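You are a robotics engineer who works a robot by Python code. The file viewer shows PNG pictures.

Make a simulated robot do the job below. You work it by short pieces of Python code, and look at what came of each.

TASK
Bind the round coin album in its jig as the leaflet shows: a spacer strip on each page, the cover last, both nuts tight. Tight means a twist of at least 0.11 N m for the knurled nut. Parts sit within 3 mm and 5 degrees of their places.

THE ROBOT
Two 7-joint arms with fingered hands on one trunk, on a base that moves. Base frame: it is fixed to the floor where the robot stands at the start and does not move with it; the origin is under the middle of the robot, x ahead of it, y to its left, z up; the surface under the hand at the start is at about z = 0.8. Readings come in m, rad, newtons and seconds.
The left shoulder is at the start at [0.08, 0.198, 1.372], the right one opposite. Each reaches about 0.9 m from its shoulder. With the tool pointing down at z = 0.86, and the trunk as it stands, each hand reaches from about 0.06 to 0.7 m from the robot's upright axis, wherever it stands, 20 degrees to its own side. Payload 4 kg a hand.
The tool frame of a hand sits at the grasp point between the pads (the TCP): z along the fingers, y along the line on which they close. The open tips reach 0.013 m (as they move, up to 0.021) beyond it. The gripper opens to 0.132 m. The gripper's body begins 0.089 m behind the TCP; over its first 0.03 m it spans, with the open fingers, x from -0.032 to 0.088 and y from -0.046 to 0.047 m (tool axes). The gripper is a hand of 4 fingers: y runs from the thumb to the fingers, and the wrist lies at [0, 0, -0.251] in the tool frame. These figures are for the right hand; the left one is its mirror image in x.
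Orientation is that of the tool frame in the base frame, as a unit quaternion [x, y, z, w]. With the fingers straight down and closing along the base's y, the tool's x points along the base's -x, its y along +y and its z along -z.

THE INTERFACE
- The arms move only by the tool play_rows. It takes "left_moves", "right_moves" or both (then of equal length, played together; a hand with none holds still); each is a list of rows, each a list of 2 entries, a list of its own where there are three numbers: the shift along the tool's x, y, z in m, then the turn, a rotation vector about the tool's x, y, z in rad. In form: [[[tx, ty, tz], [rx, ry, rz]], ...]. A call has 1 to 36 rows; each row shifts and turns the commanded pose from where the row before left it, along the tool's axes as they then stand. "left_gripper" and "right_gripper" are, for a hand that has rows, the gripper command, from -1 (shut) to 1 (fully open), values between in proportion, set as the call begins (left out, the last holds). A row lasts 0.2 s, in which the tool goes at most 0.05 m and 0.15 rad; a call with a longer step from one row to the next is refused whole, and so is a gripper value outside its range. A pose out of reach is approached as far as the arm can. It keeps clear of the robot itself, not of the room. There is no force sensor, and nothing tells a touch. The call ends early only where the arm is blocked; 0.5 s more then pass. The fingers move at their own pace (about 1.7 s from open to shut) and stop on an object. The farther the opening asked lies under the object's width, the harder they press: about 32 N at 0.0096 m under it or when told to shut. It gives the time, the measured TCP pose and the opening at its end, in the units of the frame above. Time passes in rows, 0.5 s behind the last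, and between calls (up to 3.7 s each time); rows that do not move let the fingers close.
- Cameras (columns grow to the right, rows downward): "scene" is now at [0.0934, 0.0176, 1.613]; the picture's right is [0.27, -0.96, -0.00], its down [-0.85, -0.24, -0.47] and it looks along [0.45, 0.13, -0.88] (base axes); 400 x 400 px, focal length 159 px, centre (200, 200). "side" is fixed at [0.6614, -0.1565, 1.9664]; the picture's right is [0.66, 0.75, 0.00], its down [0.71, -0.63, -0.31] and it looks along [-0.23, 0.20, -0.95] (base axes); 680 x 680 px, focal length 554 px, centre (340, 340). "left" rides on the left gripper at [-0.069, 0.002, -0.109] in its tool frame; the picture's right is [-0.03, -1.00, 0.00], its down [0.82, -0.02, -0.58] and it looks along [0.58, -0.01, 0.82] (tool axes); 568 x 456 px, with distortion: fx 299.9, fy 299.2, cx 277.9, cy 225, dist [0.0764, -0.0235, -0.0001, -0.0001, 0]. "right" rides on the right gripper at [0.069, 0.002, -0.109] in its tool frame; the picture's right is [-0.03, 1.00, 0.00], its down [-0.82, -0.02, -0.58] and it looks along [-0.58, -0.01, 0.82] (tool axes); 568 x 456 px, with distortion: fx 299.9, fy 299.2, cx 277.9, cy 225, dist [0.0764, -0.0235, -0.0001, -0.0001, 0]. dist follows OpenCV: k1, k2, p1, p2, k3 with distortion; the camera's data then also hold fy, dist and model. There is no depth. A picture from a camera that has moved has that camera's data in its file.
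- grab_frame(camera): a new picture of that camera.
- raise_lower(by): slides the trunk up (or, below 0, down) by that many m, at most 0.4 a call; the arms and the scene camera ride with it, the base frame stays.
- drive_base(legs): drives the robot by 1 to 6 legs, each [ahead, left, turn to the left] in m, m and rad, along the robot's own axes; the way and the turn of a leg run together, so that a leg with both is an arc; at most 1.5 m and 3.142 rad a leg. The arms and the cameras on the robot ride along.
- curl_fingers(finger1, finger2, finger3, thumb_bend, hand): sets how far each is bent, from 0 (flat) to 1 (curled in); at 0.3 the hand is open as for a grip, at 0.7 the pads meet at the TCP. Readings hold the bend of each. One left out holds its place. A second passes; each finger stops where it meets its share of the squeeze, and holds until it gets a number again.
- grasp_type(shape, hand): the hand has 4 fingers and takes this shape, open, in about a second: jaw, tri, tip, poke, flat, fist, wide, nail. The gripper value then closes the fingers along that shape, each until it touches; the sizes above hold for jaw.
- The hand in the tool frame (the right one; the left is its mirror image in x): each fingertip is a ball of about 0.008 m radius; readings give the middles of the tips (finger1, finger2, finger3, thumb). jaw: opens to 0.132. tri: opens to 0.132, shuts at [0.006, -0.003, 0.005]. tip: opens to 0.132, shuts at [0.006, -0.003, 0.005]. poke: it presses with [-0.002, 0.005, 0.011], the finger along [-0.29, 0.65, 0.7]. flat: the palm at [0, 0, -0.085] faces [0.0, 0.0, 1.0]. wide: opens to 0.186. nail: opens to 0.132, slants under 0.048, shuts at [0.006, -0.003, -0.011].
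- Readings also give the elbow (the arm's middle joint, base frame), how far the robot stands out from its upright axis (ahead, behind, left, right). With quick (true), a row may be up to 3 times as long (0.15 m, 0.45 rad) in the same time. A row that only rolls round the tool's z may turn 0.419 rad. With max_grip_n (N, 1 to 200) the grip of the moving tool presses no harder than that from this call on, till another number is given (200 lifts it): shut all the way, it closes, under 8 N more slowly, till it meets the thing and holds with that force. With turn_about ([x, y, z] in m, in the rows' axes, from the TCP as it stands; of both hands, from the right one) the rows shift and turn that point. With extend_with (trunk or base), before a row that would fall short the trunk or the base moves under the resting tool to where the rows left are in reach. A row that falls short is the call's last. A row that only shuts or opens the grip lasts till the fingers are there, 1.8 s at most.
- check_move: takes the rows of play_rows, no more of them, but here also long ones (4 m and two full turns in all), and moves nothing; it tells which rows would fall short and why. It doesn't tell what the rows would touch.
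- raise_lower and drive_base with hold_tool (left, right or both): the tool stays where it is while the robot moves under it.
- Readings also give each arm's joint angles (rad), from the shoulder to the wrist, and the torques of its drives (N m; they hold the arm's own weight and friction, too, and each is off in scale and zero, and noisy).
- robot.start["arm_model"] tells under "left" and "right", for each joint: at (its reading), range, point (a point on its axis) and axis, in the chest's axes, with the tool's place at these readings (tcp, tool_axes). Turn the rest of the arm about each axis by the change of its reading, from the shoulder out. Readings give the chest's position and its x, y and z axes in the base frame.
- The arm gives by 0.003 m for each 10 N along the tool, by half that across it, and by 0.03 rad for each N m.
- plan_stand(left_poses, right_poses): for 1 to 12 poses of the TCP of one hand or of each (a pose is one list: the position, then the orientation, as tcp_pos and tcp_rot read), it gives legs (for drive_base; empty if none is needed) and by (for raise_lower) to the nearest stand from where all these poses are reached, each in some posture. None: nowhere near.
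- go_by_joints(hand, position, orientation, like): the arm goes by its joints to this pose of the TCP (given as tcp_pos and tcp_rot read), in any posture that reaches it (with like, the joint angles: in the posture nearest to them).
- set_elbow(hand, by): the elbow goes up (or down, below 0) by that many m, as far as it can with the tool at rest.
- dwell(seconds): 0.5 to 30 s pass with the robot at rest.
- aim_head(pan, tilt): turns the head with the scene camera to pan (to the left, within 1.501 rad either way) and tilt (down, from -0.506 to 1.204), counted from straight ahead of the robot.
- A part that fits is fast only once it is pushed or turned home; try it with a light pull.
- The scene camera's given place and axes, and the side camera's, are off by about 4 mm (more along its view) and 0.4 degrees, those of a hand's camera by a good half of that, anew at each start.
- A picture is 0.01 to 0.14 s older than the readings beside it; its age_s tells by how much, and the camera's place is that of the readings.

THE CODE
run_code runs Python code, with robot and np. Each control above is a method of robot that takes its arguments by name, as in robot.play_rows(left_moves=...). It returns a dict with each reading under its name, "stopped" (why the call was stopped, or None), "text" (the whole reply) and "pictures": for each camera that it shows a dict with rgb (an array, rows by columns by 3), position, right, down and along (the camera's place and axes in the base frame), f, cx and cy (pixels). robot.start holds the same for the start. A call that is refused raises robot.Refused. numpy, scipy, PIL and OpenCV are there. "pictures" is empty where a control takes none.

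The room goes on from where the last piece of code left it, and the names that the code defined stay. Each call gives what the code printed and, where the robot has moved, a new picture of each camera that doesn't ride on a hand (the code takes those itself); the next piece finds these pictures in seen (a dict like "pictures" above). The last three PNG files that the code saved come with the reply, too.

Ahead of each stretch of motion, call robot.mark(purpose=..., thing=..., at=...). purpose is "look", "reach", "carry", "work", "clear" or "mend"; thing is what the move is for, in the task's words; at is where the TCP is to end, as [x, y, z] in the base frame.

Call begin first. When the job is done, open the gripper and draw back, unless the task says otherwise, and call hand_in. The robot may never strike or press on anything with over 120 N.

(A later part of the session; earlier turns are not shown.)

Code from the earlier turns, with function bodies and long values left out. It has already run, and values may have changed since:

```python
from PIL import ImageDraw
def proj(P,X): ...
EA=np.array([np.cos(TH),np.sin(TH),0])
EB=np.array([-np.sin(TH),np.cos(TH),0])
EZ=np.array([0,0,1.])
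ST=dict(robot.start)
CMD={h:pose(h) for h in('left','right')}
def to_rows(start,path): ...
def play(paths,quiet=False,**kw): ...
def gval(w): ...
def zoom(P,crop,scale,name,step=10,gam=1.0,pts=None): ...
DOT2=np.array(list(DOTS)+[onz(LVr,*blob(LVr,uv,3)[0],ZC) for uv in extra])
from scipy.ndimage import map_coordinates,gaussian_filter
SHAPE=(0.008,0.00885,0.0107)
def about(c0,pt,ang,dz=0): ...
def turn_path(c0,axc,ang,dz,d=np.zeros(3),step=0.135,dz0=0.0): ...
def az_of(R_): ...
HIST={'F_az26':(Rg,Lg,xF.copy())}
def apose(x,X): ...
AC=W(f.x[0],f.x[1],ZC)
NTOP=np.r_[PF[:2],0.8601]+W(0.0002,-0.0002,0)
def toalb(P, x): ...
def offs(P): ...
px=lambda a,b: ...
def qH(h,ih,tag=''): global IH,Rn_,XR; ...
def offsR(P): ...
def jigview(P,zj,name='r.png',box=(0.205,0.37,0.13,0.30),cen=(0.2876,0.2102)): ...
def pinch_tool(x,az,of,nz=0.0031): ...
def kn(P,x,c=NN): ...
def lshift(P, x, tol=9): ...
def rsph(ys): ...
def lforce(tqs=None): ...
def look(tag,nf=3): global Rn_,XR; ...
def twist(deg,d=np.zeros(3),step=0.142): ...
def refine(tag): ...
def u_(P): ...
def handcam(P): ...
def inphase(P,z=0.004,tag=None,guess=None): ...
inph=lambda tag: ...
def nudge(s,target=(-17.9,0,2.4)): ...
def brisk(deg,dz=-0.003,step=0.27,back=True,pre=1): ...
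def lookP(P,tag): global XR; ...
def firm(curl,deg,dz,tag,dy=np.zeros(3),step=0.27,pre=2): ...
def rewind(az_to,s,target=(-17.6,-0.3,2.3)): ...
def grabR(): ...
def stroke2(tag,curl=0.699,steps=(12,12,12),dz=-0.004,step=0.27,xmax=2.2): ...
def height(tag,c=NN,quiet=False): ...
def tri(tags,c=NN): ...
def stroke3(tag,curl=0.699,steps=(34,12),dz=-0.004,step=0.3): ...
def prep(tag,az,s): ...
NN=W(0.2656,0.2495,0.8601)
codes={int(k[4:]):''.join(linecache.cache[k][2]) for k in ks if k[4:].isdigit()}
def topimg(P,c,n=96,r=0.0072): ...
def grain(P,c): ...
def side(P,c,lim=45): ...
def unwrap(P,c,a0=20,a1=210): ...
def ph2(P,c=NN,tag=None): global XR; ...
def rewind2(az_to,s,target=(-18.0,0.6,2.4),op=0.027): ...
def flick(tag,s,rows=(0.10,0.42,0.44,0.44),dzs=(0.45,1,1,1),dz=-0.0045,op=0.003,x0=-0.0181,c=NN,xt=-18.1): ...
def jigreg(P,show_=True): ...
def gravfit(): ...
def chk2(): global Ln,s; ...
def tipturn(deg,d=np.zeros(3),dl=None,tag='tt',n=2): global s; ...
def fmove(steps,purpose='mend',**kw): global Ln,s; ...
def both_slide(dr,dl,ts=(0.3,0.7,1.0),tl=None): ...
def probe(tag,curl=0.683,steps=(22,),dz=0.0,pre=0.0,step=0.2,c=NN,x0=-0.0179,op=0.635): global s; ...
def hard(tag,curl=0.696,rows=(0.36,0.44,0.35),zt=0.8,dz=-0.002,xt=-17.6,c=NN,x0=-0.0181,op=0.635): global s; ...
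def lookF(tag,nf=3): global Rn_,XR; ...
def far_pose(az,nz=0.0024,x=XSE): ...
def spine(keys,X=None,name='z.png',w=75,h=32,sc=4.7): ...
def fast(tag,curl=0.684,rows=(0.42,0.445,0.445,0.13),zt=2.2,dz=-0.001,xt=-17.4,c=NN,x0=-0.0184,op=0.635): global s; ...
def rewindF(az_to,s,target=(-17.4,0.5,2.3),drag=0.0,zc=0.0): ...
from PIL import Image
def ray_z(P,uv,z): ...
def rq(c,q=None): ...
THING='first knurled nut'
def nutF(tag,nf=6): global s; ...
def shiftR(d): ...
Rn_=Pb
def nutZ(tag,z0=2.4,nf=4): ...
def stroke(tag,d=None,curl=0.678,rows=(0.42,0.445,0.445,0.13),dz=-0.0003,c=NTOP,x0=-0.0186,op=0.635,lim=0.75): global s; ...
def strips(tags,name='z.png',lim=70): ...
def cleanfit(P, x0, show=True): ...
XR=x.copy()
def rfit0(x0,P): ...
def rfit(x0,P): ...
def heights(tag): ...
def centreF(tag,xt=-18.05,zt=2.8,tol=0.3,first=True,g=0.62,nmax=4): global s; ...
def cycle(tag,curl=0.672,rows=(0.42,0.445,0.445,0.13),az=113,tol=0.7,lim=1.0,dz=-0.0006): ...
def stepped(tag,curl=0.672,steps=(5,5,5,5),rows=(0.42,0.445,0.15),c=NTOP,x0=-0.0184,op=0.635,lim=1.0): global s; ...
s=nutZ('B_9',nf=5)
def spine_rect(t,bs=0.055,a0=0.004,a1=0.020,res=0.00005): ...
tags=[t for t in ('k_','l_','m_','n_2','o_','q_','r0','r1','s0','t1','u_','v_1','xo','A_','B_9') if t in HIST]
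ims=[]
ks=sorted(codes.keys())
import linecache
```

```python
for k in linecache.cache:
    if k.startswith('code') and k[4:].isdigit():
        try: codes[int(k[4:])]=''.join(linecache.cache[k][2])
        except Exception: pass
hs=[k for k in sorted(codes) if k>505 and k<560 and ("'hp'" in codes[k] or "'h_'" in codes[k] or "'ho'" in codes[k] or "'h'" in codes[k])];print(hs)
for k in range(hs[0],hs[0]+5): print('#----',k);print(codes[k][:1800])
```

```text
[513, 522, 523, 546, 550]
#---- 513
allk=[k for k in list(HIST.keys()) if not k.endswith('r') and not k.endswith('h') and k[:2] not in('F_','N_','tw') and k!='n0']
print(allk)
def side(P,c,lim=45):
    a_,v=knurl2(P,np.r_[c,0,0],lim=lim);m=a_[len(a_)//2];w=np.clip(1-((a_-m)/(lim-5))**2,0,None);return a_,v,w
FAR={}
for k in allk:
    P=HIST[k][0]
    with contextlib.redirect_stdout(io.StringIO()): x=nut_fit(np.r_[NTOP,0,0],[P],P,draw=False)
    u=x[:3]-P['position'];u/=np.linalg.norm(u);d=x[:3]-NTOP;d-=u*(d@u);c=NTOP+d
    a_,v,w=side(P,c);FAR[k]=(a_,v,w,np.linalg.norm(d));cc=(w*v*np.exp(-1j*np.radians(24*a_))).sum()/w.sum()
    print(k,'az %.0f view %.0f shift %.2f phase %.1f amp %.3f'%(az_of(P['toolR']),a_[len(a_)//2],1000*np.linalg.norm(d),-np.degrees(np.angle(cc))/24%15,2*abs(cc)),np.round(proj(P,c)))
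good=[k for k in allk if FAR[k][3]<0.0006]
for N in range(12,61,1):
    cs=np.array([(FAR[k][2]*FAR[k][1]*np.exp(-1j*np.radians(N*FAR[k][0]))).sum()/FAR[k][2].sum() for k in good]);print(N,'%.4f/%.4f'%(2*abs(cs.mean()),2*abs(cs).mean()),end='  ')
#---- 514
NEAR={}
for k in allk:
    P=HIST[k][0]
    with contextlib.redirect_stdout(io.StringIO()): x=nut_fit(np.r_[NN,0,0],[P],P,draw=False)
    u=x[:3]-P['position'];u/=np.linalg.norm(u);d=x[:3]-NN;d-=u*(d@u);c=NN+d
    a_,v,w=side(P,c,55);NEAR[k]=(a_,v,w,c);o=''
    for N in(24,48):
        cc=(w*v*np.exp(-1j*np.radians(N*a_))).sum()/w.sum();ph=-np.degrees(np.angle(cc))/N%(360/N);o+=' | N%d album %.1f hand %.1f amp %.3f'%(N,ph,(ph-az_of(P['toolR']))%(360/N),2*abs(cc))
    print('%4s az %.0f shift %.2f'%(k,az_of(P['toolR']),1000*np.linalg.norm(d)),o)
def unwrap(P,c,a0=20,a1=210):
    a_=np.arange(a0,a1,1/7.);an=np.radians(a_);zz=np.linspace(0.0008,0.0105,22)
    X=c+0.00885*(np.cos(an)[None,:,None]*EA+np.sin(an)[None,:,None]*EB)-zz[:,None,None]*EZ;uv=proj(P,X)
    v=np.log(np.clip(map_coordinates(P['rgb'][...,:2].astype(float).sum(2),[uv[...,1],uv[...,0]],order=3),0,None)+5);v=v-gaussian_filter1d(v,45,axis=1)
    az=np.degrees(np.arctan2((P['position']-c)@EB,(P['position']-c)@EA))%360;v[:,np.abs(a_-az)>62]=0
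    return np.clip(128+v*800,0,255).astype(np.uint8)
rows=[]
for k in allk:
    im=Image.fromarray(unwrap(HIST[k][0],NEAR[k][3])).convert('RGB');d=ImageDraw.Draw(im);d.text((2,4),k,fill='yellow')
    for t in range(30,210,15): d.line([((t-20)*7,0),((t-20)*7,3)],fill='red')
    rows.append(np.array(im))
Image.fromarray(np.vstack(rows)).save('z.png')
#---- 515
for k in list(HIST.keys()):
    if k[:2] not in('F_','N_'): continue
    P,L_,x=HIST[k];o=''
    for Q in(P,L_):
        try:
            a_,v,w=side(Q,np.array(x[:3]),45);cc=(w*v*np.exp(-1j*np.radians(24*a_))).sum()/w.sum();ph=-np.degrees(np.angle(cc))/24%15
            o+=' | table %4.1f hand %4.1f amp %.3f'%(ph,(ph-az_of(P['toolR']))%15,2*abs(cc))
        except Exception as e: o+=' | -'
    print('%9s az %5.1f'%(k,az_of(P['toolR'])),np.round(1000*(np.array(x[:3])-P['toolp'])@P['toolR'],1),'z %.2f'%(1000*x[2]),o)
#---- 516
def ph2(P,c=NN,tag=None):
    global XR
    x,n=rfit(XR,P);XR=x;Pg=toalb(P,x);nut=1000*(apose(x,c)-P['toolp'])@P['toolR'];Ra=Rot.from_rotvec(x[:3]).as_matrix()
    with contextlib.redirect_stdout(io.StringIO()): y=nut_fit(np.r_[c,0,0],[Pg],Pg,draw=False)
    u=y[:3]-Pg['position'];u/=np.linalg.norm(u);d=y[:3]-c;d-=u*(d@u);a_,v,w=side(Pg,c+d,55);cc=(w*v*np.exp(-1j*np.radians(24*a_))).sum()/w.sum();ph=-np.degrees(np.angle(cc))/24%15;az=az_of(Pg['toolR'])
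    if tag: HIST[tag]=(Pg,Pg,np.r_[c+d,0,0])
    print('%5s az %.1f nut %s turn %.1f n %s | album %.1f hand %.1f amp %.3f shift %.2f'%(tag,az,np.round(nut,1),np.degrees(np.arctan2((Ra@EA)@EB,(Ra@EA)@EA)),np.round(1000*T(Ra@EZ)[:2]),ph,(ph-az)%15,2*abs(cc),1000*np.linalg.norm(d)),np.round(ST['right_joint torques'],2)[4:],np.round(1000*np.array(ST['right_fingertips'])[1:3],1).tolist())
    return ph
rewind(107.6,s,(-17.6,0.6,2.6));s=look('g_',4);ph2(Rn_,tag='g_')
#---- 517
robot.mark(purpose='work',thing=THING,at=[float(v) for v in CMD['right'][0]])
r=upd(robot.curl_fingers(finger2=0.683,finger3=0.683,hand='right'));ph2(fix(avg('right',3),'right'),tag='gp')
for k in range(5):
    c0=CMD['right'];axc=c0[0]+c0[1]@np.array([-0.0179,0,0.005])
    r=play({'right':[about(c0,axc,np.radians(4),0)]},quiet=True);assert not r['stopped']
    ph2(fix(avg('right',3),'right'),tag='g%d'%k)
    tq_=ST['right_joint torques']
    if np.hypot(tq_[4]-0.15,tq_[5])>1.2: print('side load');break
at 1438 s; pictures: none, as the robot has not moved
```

```python
o=[]
for k in list(HIST.keys())[:122]:
    if k.endswith('r'): continue
    P,L_,x=HIST[k]
    try:
        a_,v,w=side(P,np.array(x[:3]),50);cc=(w*v*np.exp(-1j*np.radians(24*a_))).sum()/w.sum();ph=-np.degrees(np.angle(cc))/24%15;az=az_of(P['toolR'])
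        o.append('%9s az %5.1f %s z %.2f ph %4.1f h %4.1f a%.0f'%(k,az,np.round(1000*(np.array(x[:3])-P['toolp'])@P['toolR'],1),1000*x[2],ph,(ph-az)%15,2000*abs(cc)))
    except Exception as e: o.append(k+' -')
print('\n'.join(o));print(SHAPE)
```

```text
F_az26 az  26.7 [19.2  4.   1.9] z 861.05 ph  6.6 h  9.8 a30
 F_start2 az 351.8 [20.2 -0.7  0.5] z 861.78 ph  1.3 h  9.6 a42
  F_grip2 az 351.0 [16.3  2.2  2.6] z 861.59 ph  5.4 h 14.4 a14
   F_end2 az  22.5 [16.9  2.6  4.1] z 860.25 ph  7.9 h  0.5 a38
 F_start3 az 350.7 [17.2  2.4  1.8] z 860.82 ph 12.9 h  7.2 a23
  F_grip3 az 351.0 [18.5  3.3  3.4] z 860.83 ph  4.1 h 13.1 a38
   F_mid3 az 187.4 [15.9  3.5  5.2] z 860.50 ph  8.1 h  0.7 a39
   F_end3 az  24.0 [14.9  3.4  4.3] z 860.07 ph  5.5 h 11.5 a35
 F_start4 az 352.2 [16.8  2.1  2.5] z 860.37 ph  6.9 h 14.7 a22
  F_grip4 az 353.0 [19.4  5.4  6. ] z 859.84 ph  6.0 h 13.0 a55
F_start4b az 352.8 [18.6  1.5  3.1] z 860.31 ph  3.7 h 10.9 a47
 F_grip4b az 352.4 [18.6  0.3  3. ] z 860.27 ph  8.4 h  1.0 a29
     F_4a az 216.5 [20.   0.8  3.7] z 860.39 ph  1.0 h  9.6 a40
     F_4b az 210.3 [18.3 -0.6  4.3] z 860.18 ph 12.3 h 11.9 a37
     F_4c az  25.4 [15.6  0.7  4.8] z 859.44 ph  4.6 h  9.2 a40
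 F_start5 az 352.8 [-17.4   0.6   4.1] z 860.06 ph  9.8 h  2.1 a87
  F_grip5 az 352.2 [-18.8  -0.4   3.4] z 859.91 ph 11.5 h  4.3 a37
     F_5a az 344.7 [-18.4  -0.3   4.2] z 860.22 ph  4.2 h  4.5 a57
     F_5b az 276.4 [-25.5   1.4   1.8] z 860.28 ph 11.8 h  5.4 a122
     F_t0 az 345.1 [-16.5  -0.   14.2] z 859.97 ph  3.1 h  3.0 a41
     F_t1 az 345.1 [-16.4   2.3  13. ] z 859.87 ph  3.3 h  3.2 a61
     F_t2 az 337.5 [-16.1   1.2  12.9] z 859.88 ph  3.7 h 11.2 a66
     F_t3 az 337.3 [-16.2   0.   12.2] z 859.90 ph  3.6 h 11.3 a53
     F_t4 az 329.6 [-16.4  -0.6  11.7] z 859.99 ph  8.7 h  9.0 a33
     F_t5 az 318.6 [-16.8  -2.6  10.4] z 860.02 ph  1.5 h 13.0 a61
     F_t6 az 317.8 [-16.9   0.2  29.4] z 859.88 ph  3.7 h  0.9 a21
      N_0 az 345.8 [18.4  2.   4.7] z 862.45 ph 10.5 h  9.6 a65
     N_1a az 194.9 [15.3  4.6 -0.8] z 862.45 ph  5.1 h  5.2 a27
     N_1b az  35.2 [15.8  1.4  6.2] z 861.38 ph 10.1 h  4.9 a22
     N_2s az 351.2 [16.5 -1.   4.6] z 861.85 ph  6.9 h  0.7 a49
     N_2g az 350.9 [18.3  0.9  2.8] z 861.84 ph  6.3 h  0.4 a81
     N_2a az 190.7 [11.5  1.5  3.6] z 861.38 ph  7.0 h 11.3 a34
     N_3s az 352.6 [-16.8  -0.2   2.8] z 861.54 ph  0.8 h  8.2 a90
     N_3g az 352.4 [-17.    0.1   3.7] z 861.58 ph  0.9 h  8.5 a96
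     N_3a az 189.6 [-19.5   1.5   3.1] z 861.34 ph  2.2 h  7.6 a33
     N_3b az  24.7 [-17.9   0.6   4.2] z 859.50 ph  6.6 h 11.9 a58
     N_4s az 354.7 [-17.6  -1.1   3.3] z 861.02 ph  0.9 h  6.3 a98
     N_4g az 354.4 [-17.8  -1.    3.2] z 861.12 ph  1.0 h  6.7 a98
     N_4a az 188.8 [-17.3   0.1   2.9] z 860.73 ph  7.5 h 13.7 a36
     N_4b az  19.3 [-19.    0.8   4.2] z 858.49 ph  3.3 h 14.0 a39
     N_5s az 349.6 [-15.4  -0.1   3.7] z 860.46 ph 12.8 h  8.3 a108
     N_t0 az 349.5 [-17.4  -0.2  14.3] z 860.34 ph 13.7 h  9.2 a107
     N_t1 az 337.0 [-14.5  -5.4   7.8] z 860.18 ph 15.0 h  7.9 a80
     N_t2 az 338.3 [-16.1  -2.8  16.3] z 860.08 ph  9.7 h  1.4 a40
     N_t3 az 338.3 [-17.    0.   15.7] z 860.18 ph  9.3 h  1.0 a49
     N_t4 az 338.7 [-17.   -0.8  12.1] z 860.15 ph  8.9 h  0.2 a54
     N_t5 az 340.4 [-16.2  -1.4  11.7] z 860.23 ph  8.3 h 12.9 a73
     N_t6 az 340.4 [-16.1  -0.8  13. ] z 860.21 ph  6.3 h 10.9 a21
     N_t7 az 340.4 [-16.   -1.1  13. ] z 860.16 ph  5.5 h 10.1 a48
     N_t8 az 317.8 [-17.2  -0.7  12.6] z 860.28 ph 12.3 h  9.6 a109
     N_t9 az 235.7 [-19.8  -0.9   6.6] z 859.29 ph  1.0 h  5.3 a68
    N_t10 az 213.3 [-17.7  -0.5   5.8] z 860.37 ph  5.7 h  2.3 a18
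    N_t11 az 205.7 [-18.4  -0.5   6.3] z 860.18 ph 14.6 h  3.9 a24
    N_t12 az 183.6 [-18.   -0.9   5.8] z 859.96 ph 10.7 h  7.1 a17
    N_t13 az 183.5 [-17.6  -0.5   6.3] z 860.29 ph  9.8 h  6.4 a21
    N_t14 az 172.0 [-17.   -0.9   4.1] z 860.18 ph 14.2 h  7.2 a30
     N_u0 az 351.0 [-16.8  -0.1  22.3] z 860.12 ph  0.9 h  9.9 a102
     N_u1 az 351.0 [-16.8   0.   13.9] z 860.20 ph 14.4 h  8.4 a95
     N_u2 az 351.8 [-16.7   0.3  11.7] z 860.24 ph 14.6 h  7.8 a95
     N_u3 az 351.9 [-16.6  -0.1  13.9] z 860.16 ph 14.1 h  7.2 a97
     N_u4 az 351.9 [-16.9  -0.2  11.1] z 860.17 ph 14.9 h  8.0 a83
     N_u5 az 352.0 [-17.   -0.3  12.8] z 860.29 ph 14.9 h  7.9 a82
     N_u6 az 352.4 [-16.4   0.4  11.9] z 859.55 ph 13.1 h  5.7 a42
     N_u7 az 352.7 [-16.7  -1.3  12.6] z 860.12 ph 15.0 h  7.3 a85
     N_u8 az 342.5 [-16.2  -2.2  12.7] z 860.22 ph  7.1 h  9.5 a84
     N_u9 az 320.5 [-15.5   0.6  11.4] z 860.24 ph  8.9 h  3.4 a140
    N_u10 az 309.3 [-14.8  -2.2  12.5] z 860.20 ph  3.1 h  8.8 a146
    N_u11 az 298.8 [-14.5  -1.9  12.5] z 860.08 ph 10.8 h 12.0 a139
    N_u12 az 277.1 [-14.8   2.2   8. ] z 859.99 ph  7.4 h  0.3 a122
    N_u13 az 247.2 [-14.3  -0.8  12.3] z 860.16 ph 14.8 h  7.5 a61
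    N_u14 az 207.1 [-14.3   0.1  13. ] z 859.70 ph  1.8 h  4.7 a16
    N_u15 az 167.5 [-16.7   1.8  10.8] z 862.78 ph 14.1 h 11.6 a6
     N_v0 az 351.9 [-16.7  -0.1  21.9] z 860.23 ph 11.1 h  4.2 a68
     N_v1 az 352.0 [-17.4   0.2  10.2] z 860.18 ph 11.4 h  4.4 a82
     N_v2 az 351.7 [-17.4   0.1  12.2] z 860.34 ph 11.0 h  4.3 a76
     N_v3 az 352.2 [-16.6   0.1  11.3] z 860.14 ph 11.1 h  3.9 a87
     N_v4 az 352.5 [-16.3  -2.9  11.6] z 860.35 ph 12.2 h  4.7 a98
     N_v5 az 342.8 [-16.7  -3.1  10.8] z 860.39 ph  6.0 h  8.3 a102
     N_v6 az 333.6 [-16.2  -2.3   9.9] z 860.33 ph 10.8 h  7.2 a37
     N_v7 az 328.4 [-15.9  -0.9   1.1] z 860.72 ph  4.2 h  5.8 a39
     N_v8 az 331.9 [ -9.3  11.2 -29.6] z 861.51 ph 13.1 h 11.3 a61
     N_w0 az 353.7 [-18.1  -0.6   6.6] z 860.15 ph  9.6 h  0.9 a80
    N_w0b az 353.6 [-18.5  -0.6   6.8] z 860.20 ph  9.4 h  0.9 a72
     N_w1 az 353.9 [-18.6   0.    5. ] z 860.20 ph  9.5 h  0.6 a54
     N_w2 az 319.7 [-15.6  -6.    6.8] z 860.20 ph 14.9 h 10.2 a10
       n0 az 156.4 [-17.4  -0.1   2.2] z 860.20 ph  9.0 h  2.7 a25
       p0 az 156.3 [-17.9  -0.3   5.4] z 860.20 ph 13.1 h  6.8 a31
      p0b az 156.3 [-17.6   0.1   4.8] z 860.20 ph 12.8 h  6.5 a26
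       o0 az 156.3 [-17.6  -0.7   2.2] z 860.20 ph 12.5 h  6.1 a24
       p1 az 156.2 [-17.4  -0.7   5. ] z 860.20 ph 10.9 h  4.6 a22
       t1 az 112.7 [-18.2  -0.7   2.7] z 860.30 ph  0.8 h  8.1 a36
       t2 az  80.7 [-17.9   0.7   4.2] z 860.20 ph  8.6 h  2.9 a48
       t3 az  45.5 [-7.4 -8.7 -4.1] z 860.20 ph  1.5 h  1.0 a31
      p1h az   0.0 [-29.2 -15.9   5. ] z 859.15 ph  3.0 h  3.0 a10
      t1h az   0.0 [-31.6  -4.6   4.3] z 859.88 ph  2.1 h  2.1 a47
      t2h az   0.0 [-30.3  13.9   4.3] z 859.95 ph  0.7 h  0.7 a12
      t3h az   0.0 [-12.5   0.7   3.1] z 861.12 ph  6.7 h  6.7 a28
     t3bh az   0.0 [-10.    0.7   3.1] z 861.12 ph  7.6 h  7.6 a32
      o3h az   0.0 [-13.9   1.8   2. ] z 862.19 ph  6.7 h  6.7 a46
       o4 az 138.7 [-16.7  -0.7   3.6] z 860.20 ph 10.9 h  7.2 a44
       o5 az 138.7 [-17.6  -0.4   3.4] z 860.20 ph 11.2 h  7.5 a29
       p5 az 138.6 [-18.9  -1.1   8.7] z 860.20 ph  5.4 h  1.9 a27
       o6 az 138.7 [-17.7  -0.3   2.8] z 860.20 ph  4.9 h  1.3 a23
       p7 az 138.6 [-18.7  -1.1   8.7] z 860.20 ph  5.9 h  2.3 a27
       t8 az 101.7 [-18.4  -0.2   2.8] z 860.20 ph  5.7 h  9.0 a58
       o8 az 101.8 [-16.9   1.3   1.8] z 860.20 ph  5.2 h  8.3 a38
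(0.008, 0.00885, 0.0107)
at 1438 s; pictures: none, as the robot has not moved
```

```python
def toprect(t,c=None,R=0.011,n=240):
    P,_,x=HIST[t];c=np.array(x[:3]) if c is None else c
    g=np.linspace(-R,R,n);A,B=np.meshgrid(g,-g);X=c+A[...,None]*EA+B[...,None]*EB;uv=proj(P,X)
    return np.stack([map_coordinates(P['rgb'][...,k].astype(float),[uv[...,1],uv[...,0]],order=3) for k in range(3)],-1),np.hypot(A,B)
def gallery(tags,n=5,mode='hp'):
    ims=[]
    for t in tags:
        im,rr=toprect(t);v=np.log(np.clip(im,1,None).sum(2));m=(rr<0.0072).astype(float)
        if mode=='hp':
            lo=gaussian_filter(v*m,22)/np.maximum(gaussian_filter(m,22),1e-3);o=np.clip(128+(v-lo)*2500,0,255)*m;o=np.stack([o]*3,-1)
        else: o=np.clip(im,0,255)
        o=Image.fromarray(o.astype(np.uint8));ImageDraw.Draw(o).text((2,2),t,fill='cyan');ims.append(np.array(o))
    while len(ims)%n: ims.append(ims[0]*0)
    return np.vstack([np.hstack(ims[i:i+n]) for i in range(0,len(ims),n)])
from scipy.ndimage import gaussian_filter
tg=['mo','no','oo','ro','so','to','yo','Ao','Bo','ko']
Image.fromarray(np.vstack([gallery(tg,mode='raw'),gallery(tg)])).save('z.png')
tg=['k_','o_','q_','r0','r1','s0','s1','t1','u_','u_0','v_1','vo','xo','A_','B_9']
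Image.fromarray(gallery(tg)).save('c.png')
```

```text
at 1438 s; pictures: z.png, c.png
```

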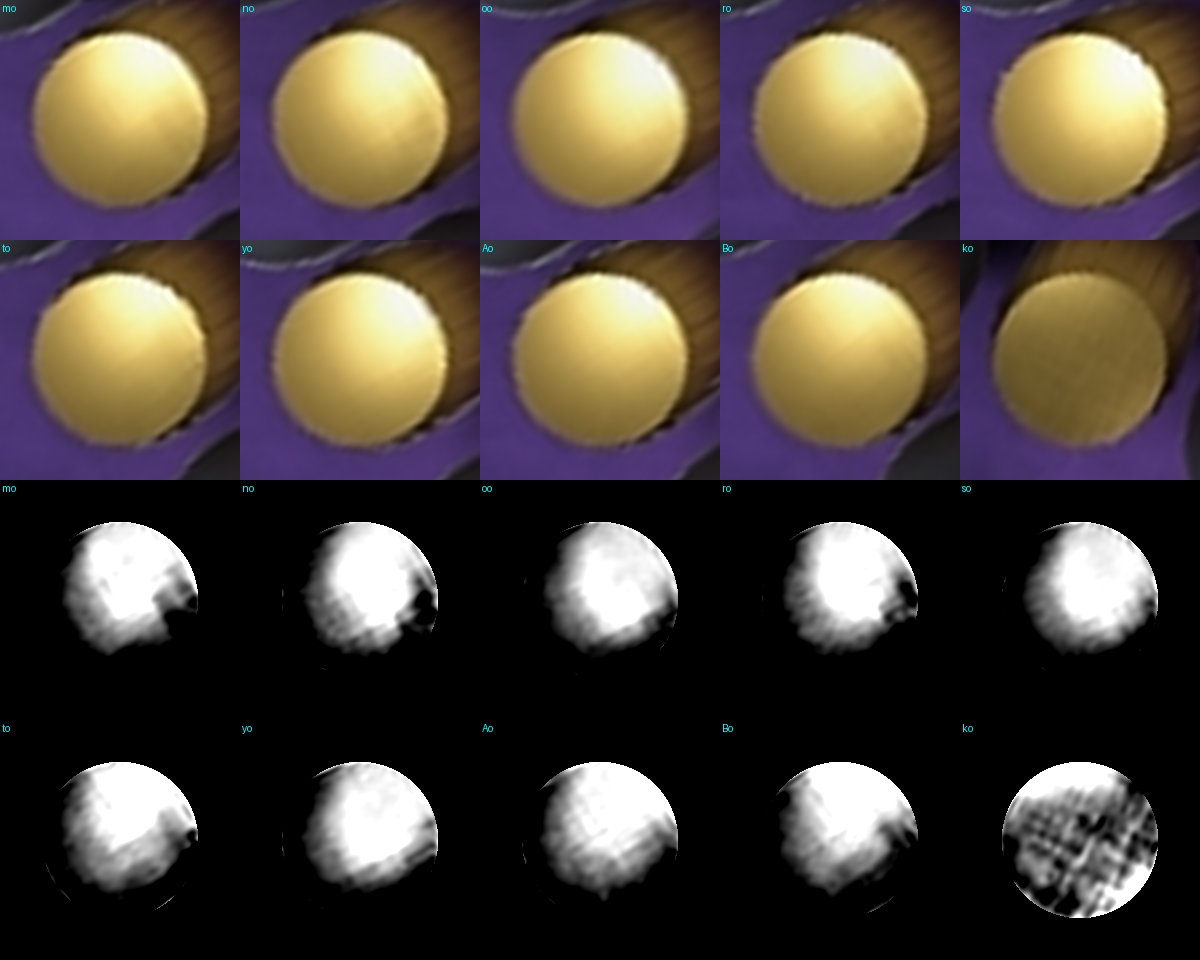

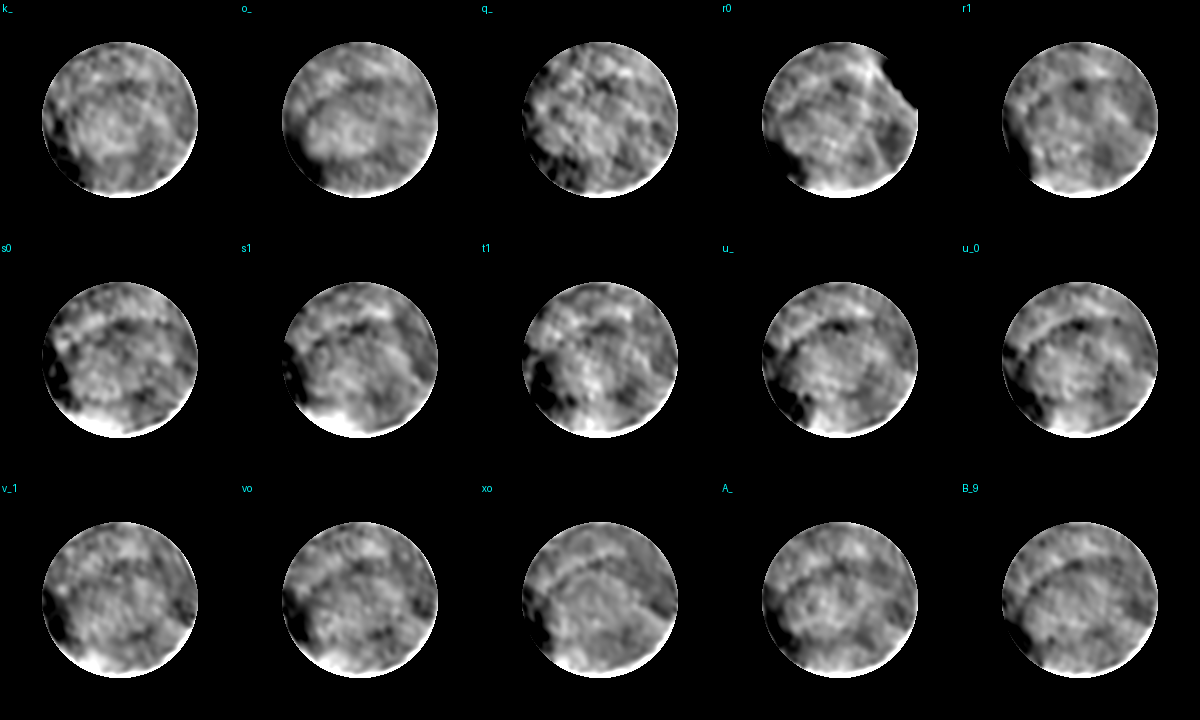

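```python
def gal2(tags,box=(205,195,345,300),sc=4,n=2,name='z.png'):
    ims=[]
    for t in tags:
        P=HIST[t][0];im=Image.fromarray(np.clip(255*(np.clip(P['rgb'][box[1]:box[3],box[0]:box[2]],0,None)/200.)**0.6,0,255).astype(np.uint8)).resize(((box[2]-box[0])*sc,(box[3]-box[1])*sc),Image.BICUBIC);ImageDraw.Draw(im).text((4,4),t,fill='cyan');ims.append(np.array(im))
    while len(ims)%n: ims.append(ims[0]*0)
    Image.fromarray(np.vstack([np.hstack(ims[i:i+n]) for i in range(0,len(ims),n)])).save(name)
gal2(['hp','ho','tt0','je','te','Ae'])
```

```text
at 1438 s; pictures: z.png
```

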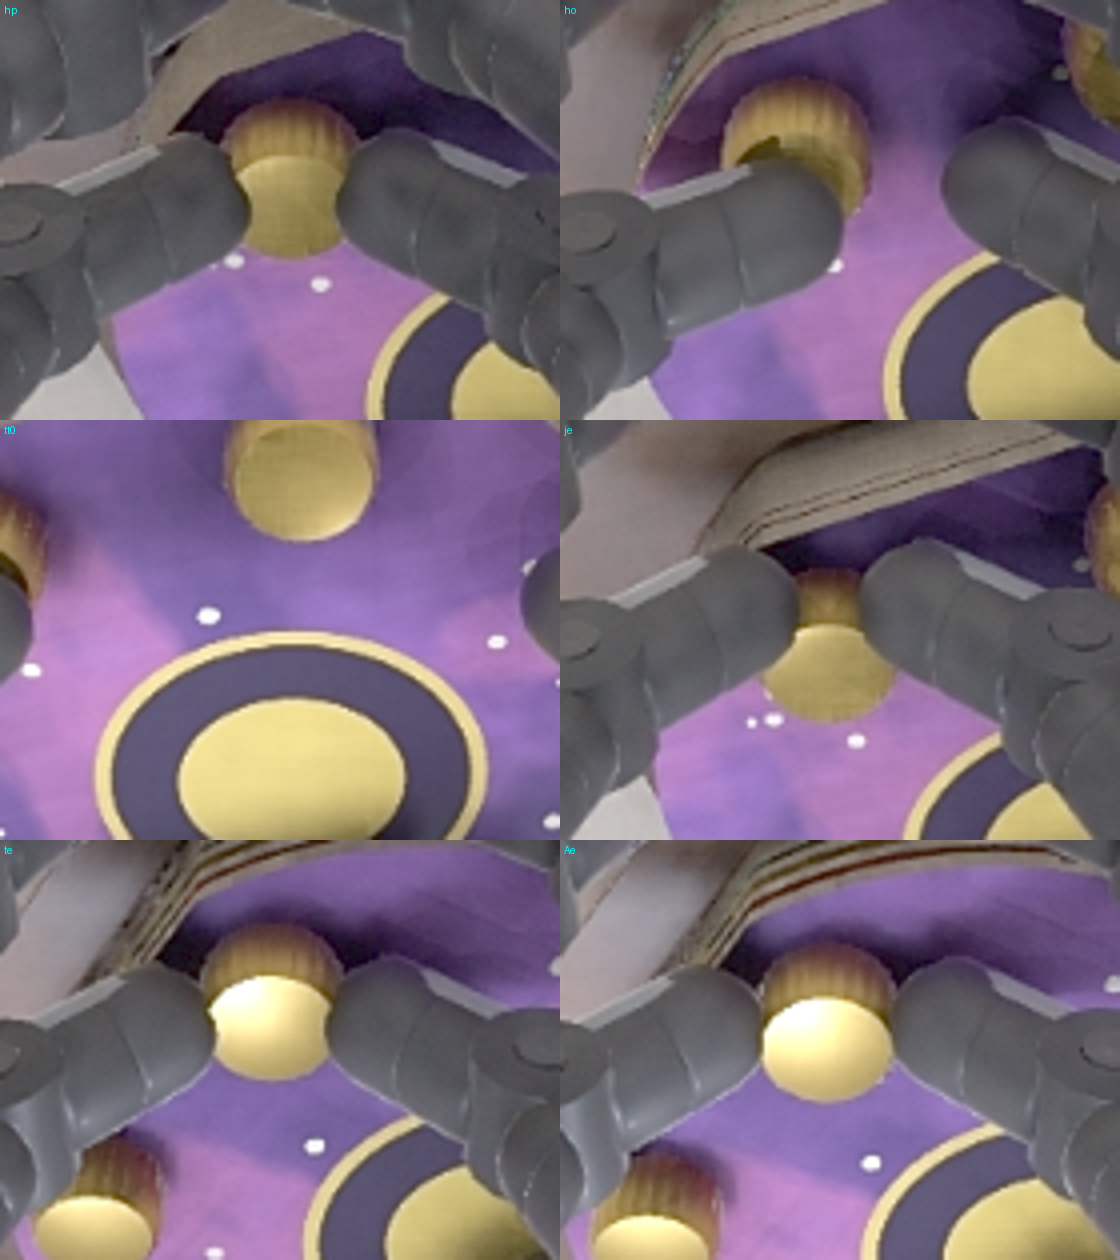

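```python
def rewindG(az_to,s,target=(-18.8,1.2,1.8),op=0.026):
    c0=CMD['right'];nt=s['nut']*1e-3;axc=c0[0]+c0[1]@nt;d=c0[1]@(nt-np.array(target)*1e-3);deg=s['az']-az_to
    pa=turn_path(c0,axc,np.radians(deg),0,step=0.148);N=len(pa)
    pa=[(p+R_@c0[1].T@d*min(1,(i+1)/2)+EZ*0.002*np.sin(np.pi*min(1,(i+1)/(N-1))),R_) for i,(p,R_) in enumerate(pa)]
    robot.mark(purpose='reach',thing=THING+' (hand back for the next twist)',at=[float(v) for v in pa[-1][0]])
    r=play({'right':pa},quiet=True,right_gripper=gval(op));assert not r['stopped']
rewindG(115,s);s=nutZ('C_',nf=6);print(np.round(1000*np.array(ST['right_fingertips']),1).tolist());lforce()
zoom(Rn_,(60,0,500,380),3,'r.png',pts=proj(Rn_,apose(XR,DOT2)),gam=0.8)
```

```text
== C_ t 1440.7 dots 8 az 114.9 far nut [-16.9   0.5   2.3] [-17.3   0.5   2. ] turn -0.1 normal [1. 6.] centre [-0.7 -0.8 -2.4]
   tq [ 1.   15.58 11.85  6.38 -0.05 -0.11 -0.01] err [ 0.2 -3.6 -2.7] tips [[-18.1, 21.5, 4.8], [-18.7, -20.8, 4.9]] left J5 0.2
   C_ az 114.9 nut [-16.9   0.5   2.3] turn -0.1 n [1. 6.] | album 0.4 hand 5.4 amp 0.049 shift 0.43 [-0.05 -0.11 -0.01] [[-18.1, 21.5, 4.8], [-18.7, -20.8, 4.9]]
   nut at z0 [-17.58   0.45   2.4 ] px [272.4 244.7] tool z 0.8598 cam [  73.4    5.1 -109.6]
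[[17.8, 21.4, 4.4], [-18.1, 21.5, 4.8], [-18.7, -20.8, 4.9], [18.5, -21.1, 5.3]]
left presses [-3.2 -1.3 -3.7] dtq [-0.57 -1.32 -2.08 -1.33  1.19  0.41 -0.02] tips [[-18.4, 11.5, 5.1], [18.2, 11.9, 4.6], [17.6, -12.0, 5.7], [-19.7, -11.5, 5.6]]
at 1442 s; pictures: scene, side, r.png
```

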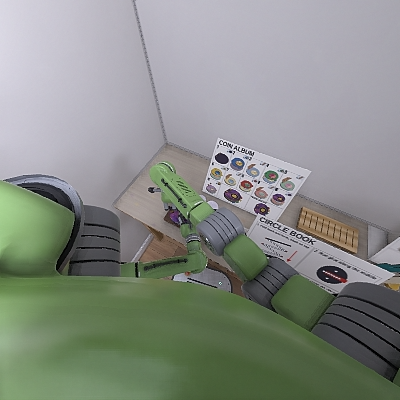

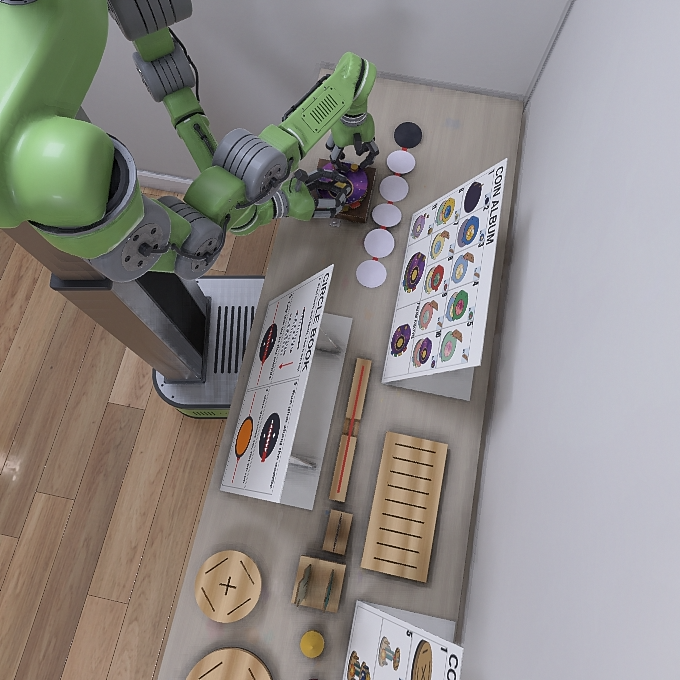

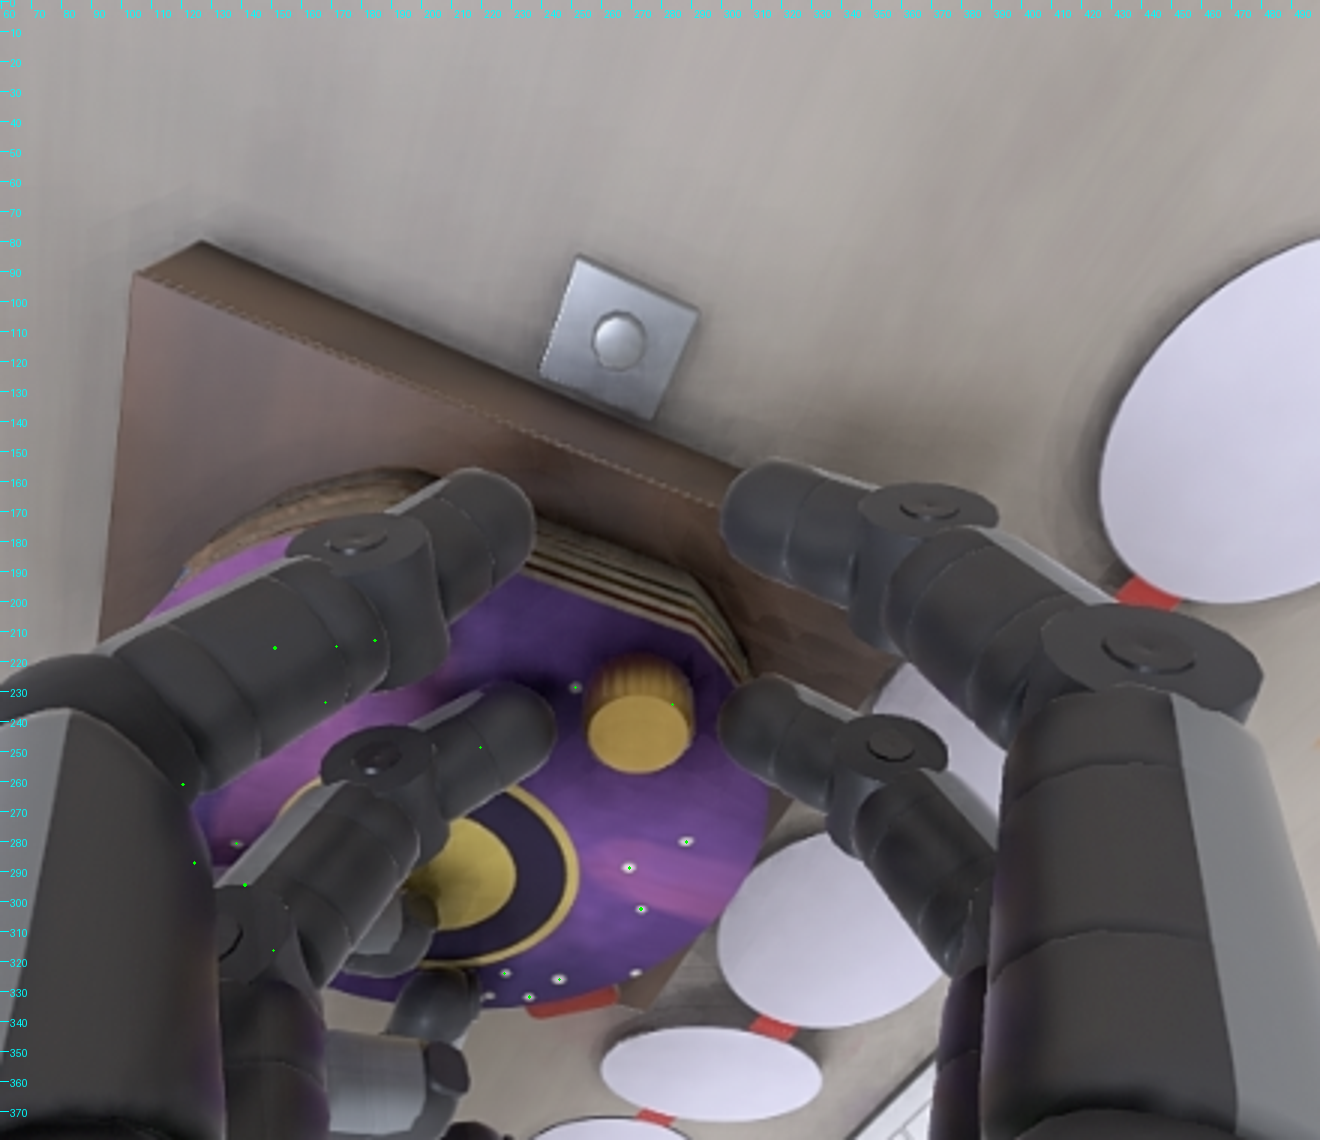

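```python
def flick2(tag,rows=(0.10,0.42,0.44,0.44),dzs=(0.45,1,1,1),dz=-0.004,op=0.003,x0=-0.0183,c=NTOP,xt=-18.0):
    global s
    c0=CMD['right'];nt=s['nut']*1e-3;d=np.array([nt[0]-xt*1e-3,nt[1]*0.7,0]);cc=(c0[0]+c0[1]@d,c0[1]);axc=cc[0]+cc[1]@np.array([x0,0,0.005])
    pa=[about(cc,axc,a,dz*k) for a,k in zip(np.cumsum(rows),dzs)];rw=to_rows(c0,pa)
    assert robot.check_move(right_moves=rw)['text'].startswith('every')
    st=lambda:(ST['time'],list(ST['right_joint torques'])[4:],np.round(1000*np.array(ST['right_fingertips'])[1:3],1).tolist(),ST['left_joint torques'][4])
    side_=lambda A:np.hypot(A[1][0]-0.05,A[1][1]+0.1)
    robot.mark(purpose='work',thing=THING,at=[float(v) for v in pa[-1][0]])
    r=play({'right':pa},quiet=True,quick=True,right_gripper=gval(op));A=st();P=grabR()
    c1=CMD['right'];r=play({'right':[c1]},quiet=True,right_gripper=gval(0.026));A2=st();ft=np.array(ST['right_fingertips'])
    print('end',A,'\nopen',A2)
    if min(abs(ft[1,1]),abs(ft[2,1]))>0.019 and side_(A2)<1.1: r=play({'right':[(c1[0]-EZ*dz,c1[1])]},quiet=True);A3=st();print('risen',A3)
    else: A3=A2;print('not free')
    if side_(A3)>0.8: cl=CMD['left'];r=play({'left':[(cl[0]+EZ*0.009,cl[1])]},quiet=True);print('load after opening: left hand lifted')
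    ph2(P,c,tag=tag+'e')
    if c is NN: s=look(tag+'o',5);ph2(Rn_,c,tag=tag+'o')
    else: s=nutZ(tag+'o',nf=5)
flick2('C')
gal2(['Ce','Co'],name='c.png');zoom(Rn_,(60,0,500,380),3,'r.png',pts=proj(Rn_,apose(XR,DOT2)),gam=0.8)
```

```text
end (1447.1, [2.83, -3.19, -0.01], [[-17.4, 4.1, 2.3], [-18.6, -4.6, 2.0]], 0.9) 
open (1448.4, [0.58, 0.19, 0.03], [[-18.0, 22.7, 4.8], [-17.8, -20.8, 5.2]], 0.23)
risen (1449.1, [0.16, 0.07, -0.02], [[-18.1, 20.8, 4.8], [-17.8, -20.8, 5.2]], 0.43)
   Ce az 30.9 nut [-30.    2.7   5.1] turn 3.3 n [3. 4.] | album 4.8 hand 3.8 amp 0.008 shift 0.80 [ 0.16  0.07 -0.02] [[-18.1, 20.8, 4.8], [-17.8, -20.8, 5.2]]
== Co t 1449.1 dots 7 az 31.8 far nut [-18.1  -1.3   1.3] [-18.3  -0.7   1.1] turn 2.9 normal [-4.  1.] centre [ 1.   1.  -1.4]
   tq [ 0.75 15.18 11.56  6.42  0.16  0.07 -0.02] err [ 1.2 -2.8 -4.5] tips [[-18.1, 20.8, 4.8], [-17.8, -20.8, 5.2]] left J5 0.43
   Co az 31.8 nut [-18.1  -1.3   1.3] turn 2.9 n [-4.  1.] | album 4.0 hand 2.2 amp 0.034 shift 0.62 [ 0.16  0.07 -0.02] [[-18.1, 20.8, 4.8], [-17.8, -20.8, 5.2]]
   nut at z0 [-19.38  -0.79   2.4 ] px [270.  247.6] tool z 0.8602 cam [  73.4    5.1 -109.6]
at 1449 s; pictures: scene, side, c.png, r.png
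```

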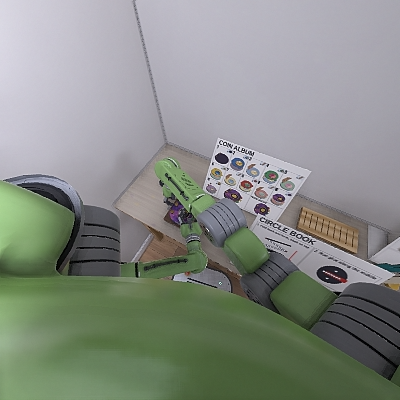

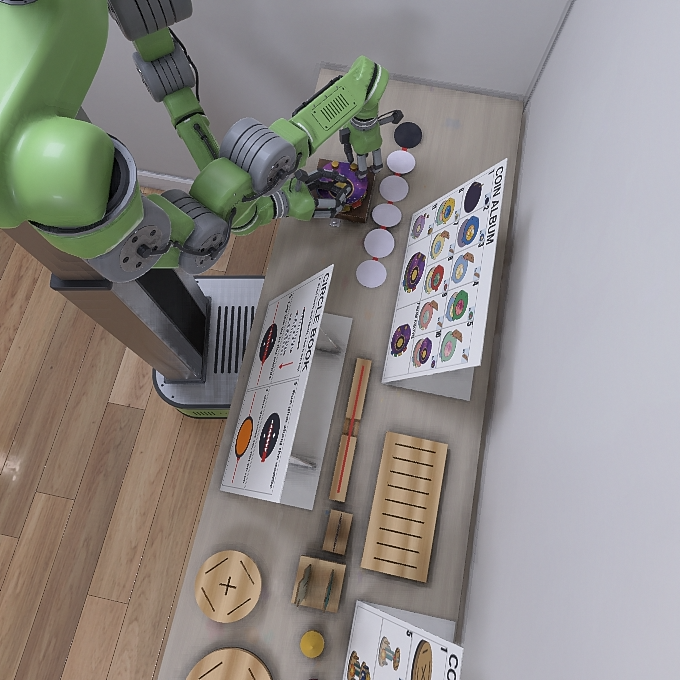

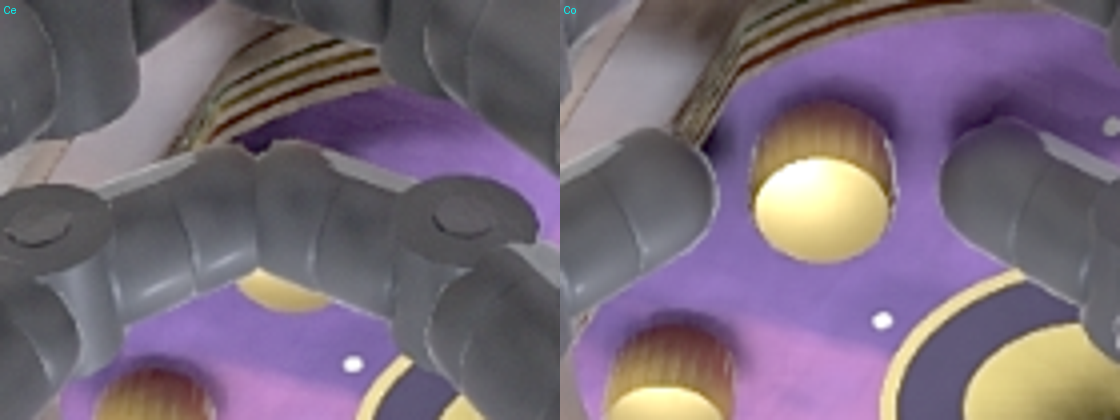

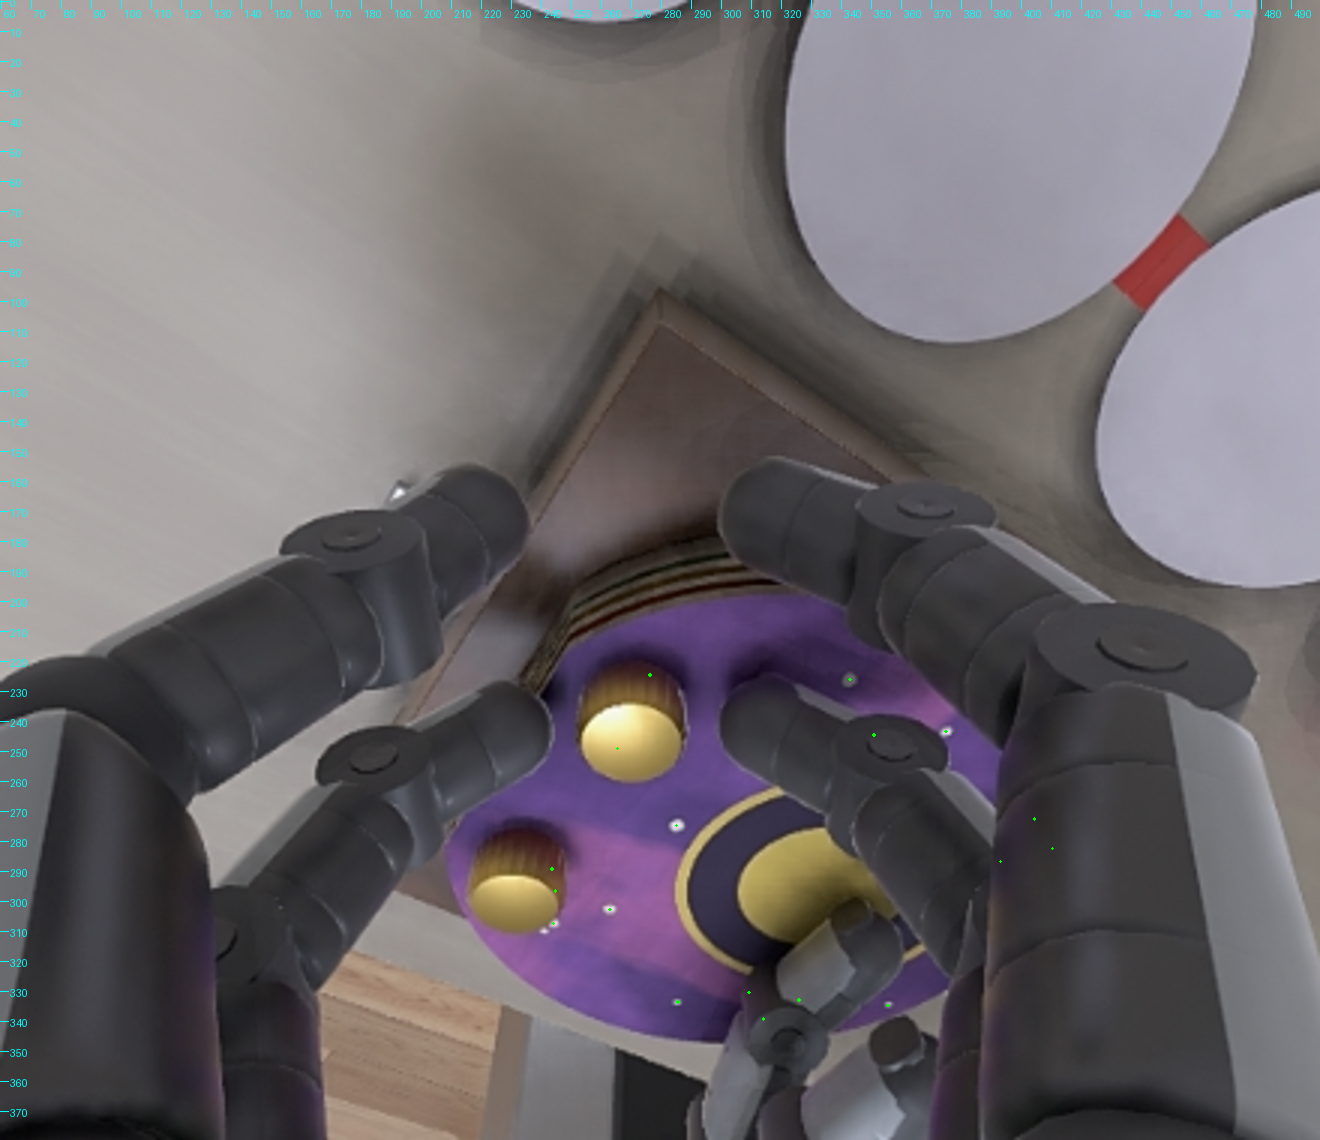

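```python
s['nut']=np.array([-18.2,-1.0,1.0]);rewindG(113,s,target=(-19.3,1.2,2.0));s=nutZ('D_',nf=8);lforce()
zoom(Rn_,(200,170,340,290),8,'r.png',gam=0.7)
```

```text
== D_ t 1451.9 dots 10 az 113.6 far nut [-18.    1.1   2.8] [-18.4   1.    2.5] turn 2.1 normal [1. 6.] centre [ 0.6  0.3 -1.9]
   tq [ 1.17 15.87 12.24  6.6   0.1  -0.16  0.01] err [ 0.5 -4.  -4.1] tips [[-18.1, 20.8, 4.8], [-17.8, -19.7, 4.4]] left J5 0.25
   D_ az 113.6 nut [-18.    1.1   2.8] turn 2.1 n [1. 6.] | album 1.7 hand 8.1 amp 0.062 shift 0.48 [ 0.1  -0.16  0.01] [[-18.1, 20.8, 4.8], [-17.8, -19.7, 4.4]]
   nut at z0 [-18.31   0.98   2.4 ] px [273.5 245.8] tool z 0.8608 cam [  73.4    5.1 -109.6]
left presses [-2.9 -1.2 -4.1] dtq [-0.38 -1.34 -1.98 -1.36  1.24  0.4  -0.01] tips [[-18.4, 11.5, 5.1], [18.2, 11.9, 4.6], [17.6, -12.0, 5.7], [-19.7, -11.5, 5.6]]
at 1453 s; pictures: scene, side, r.png
```

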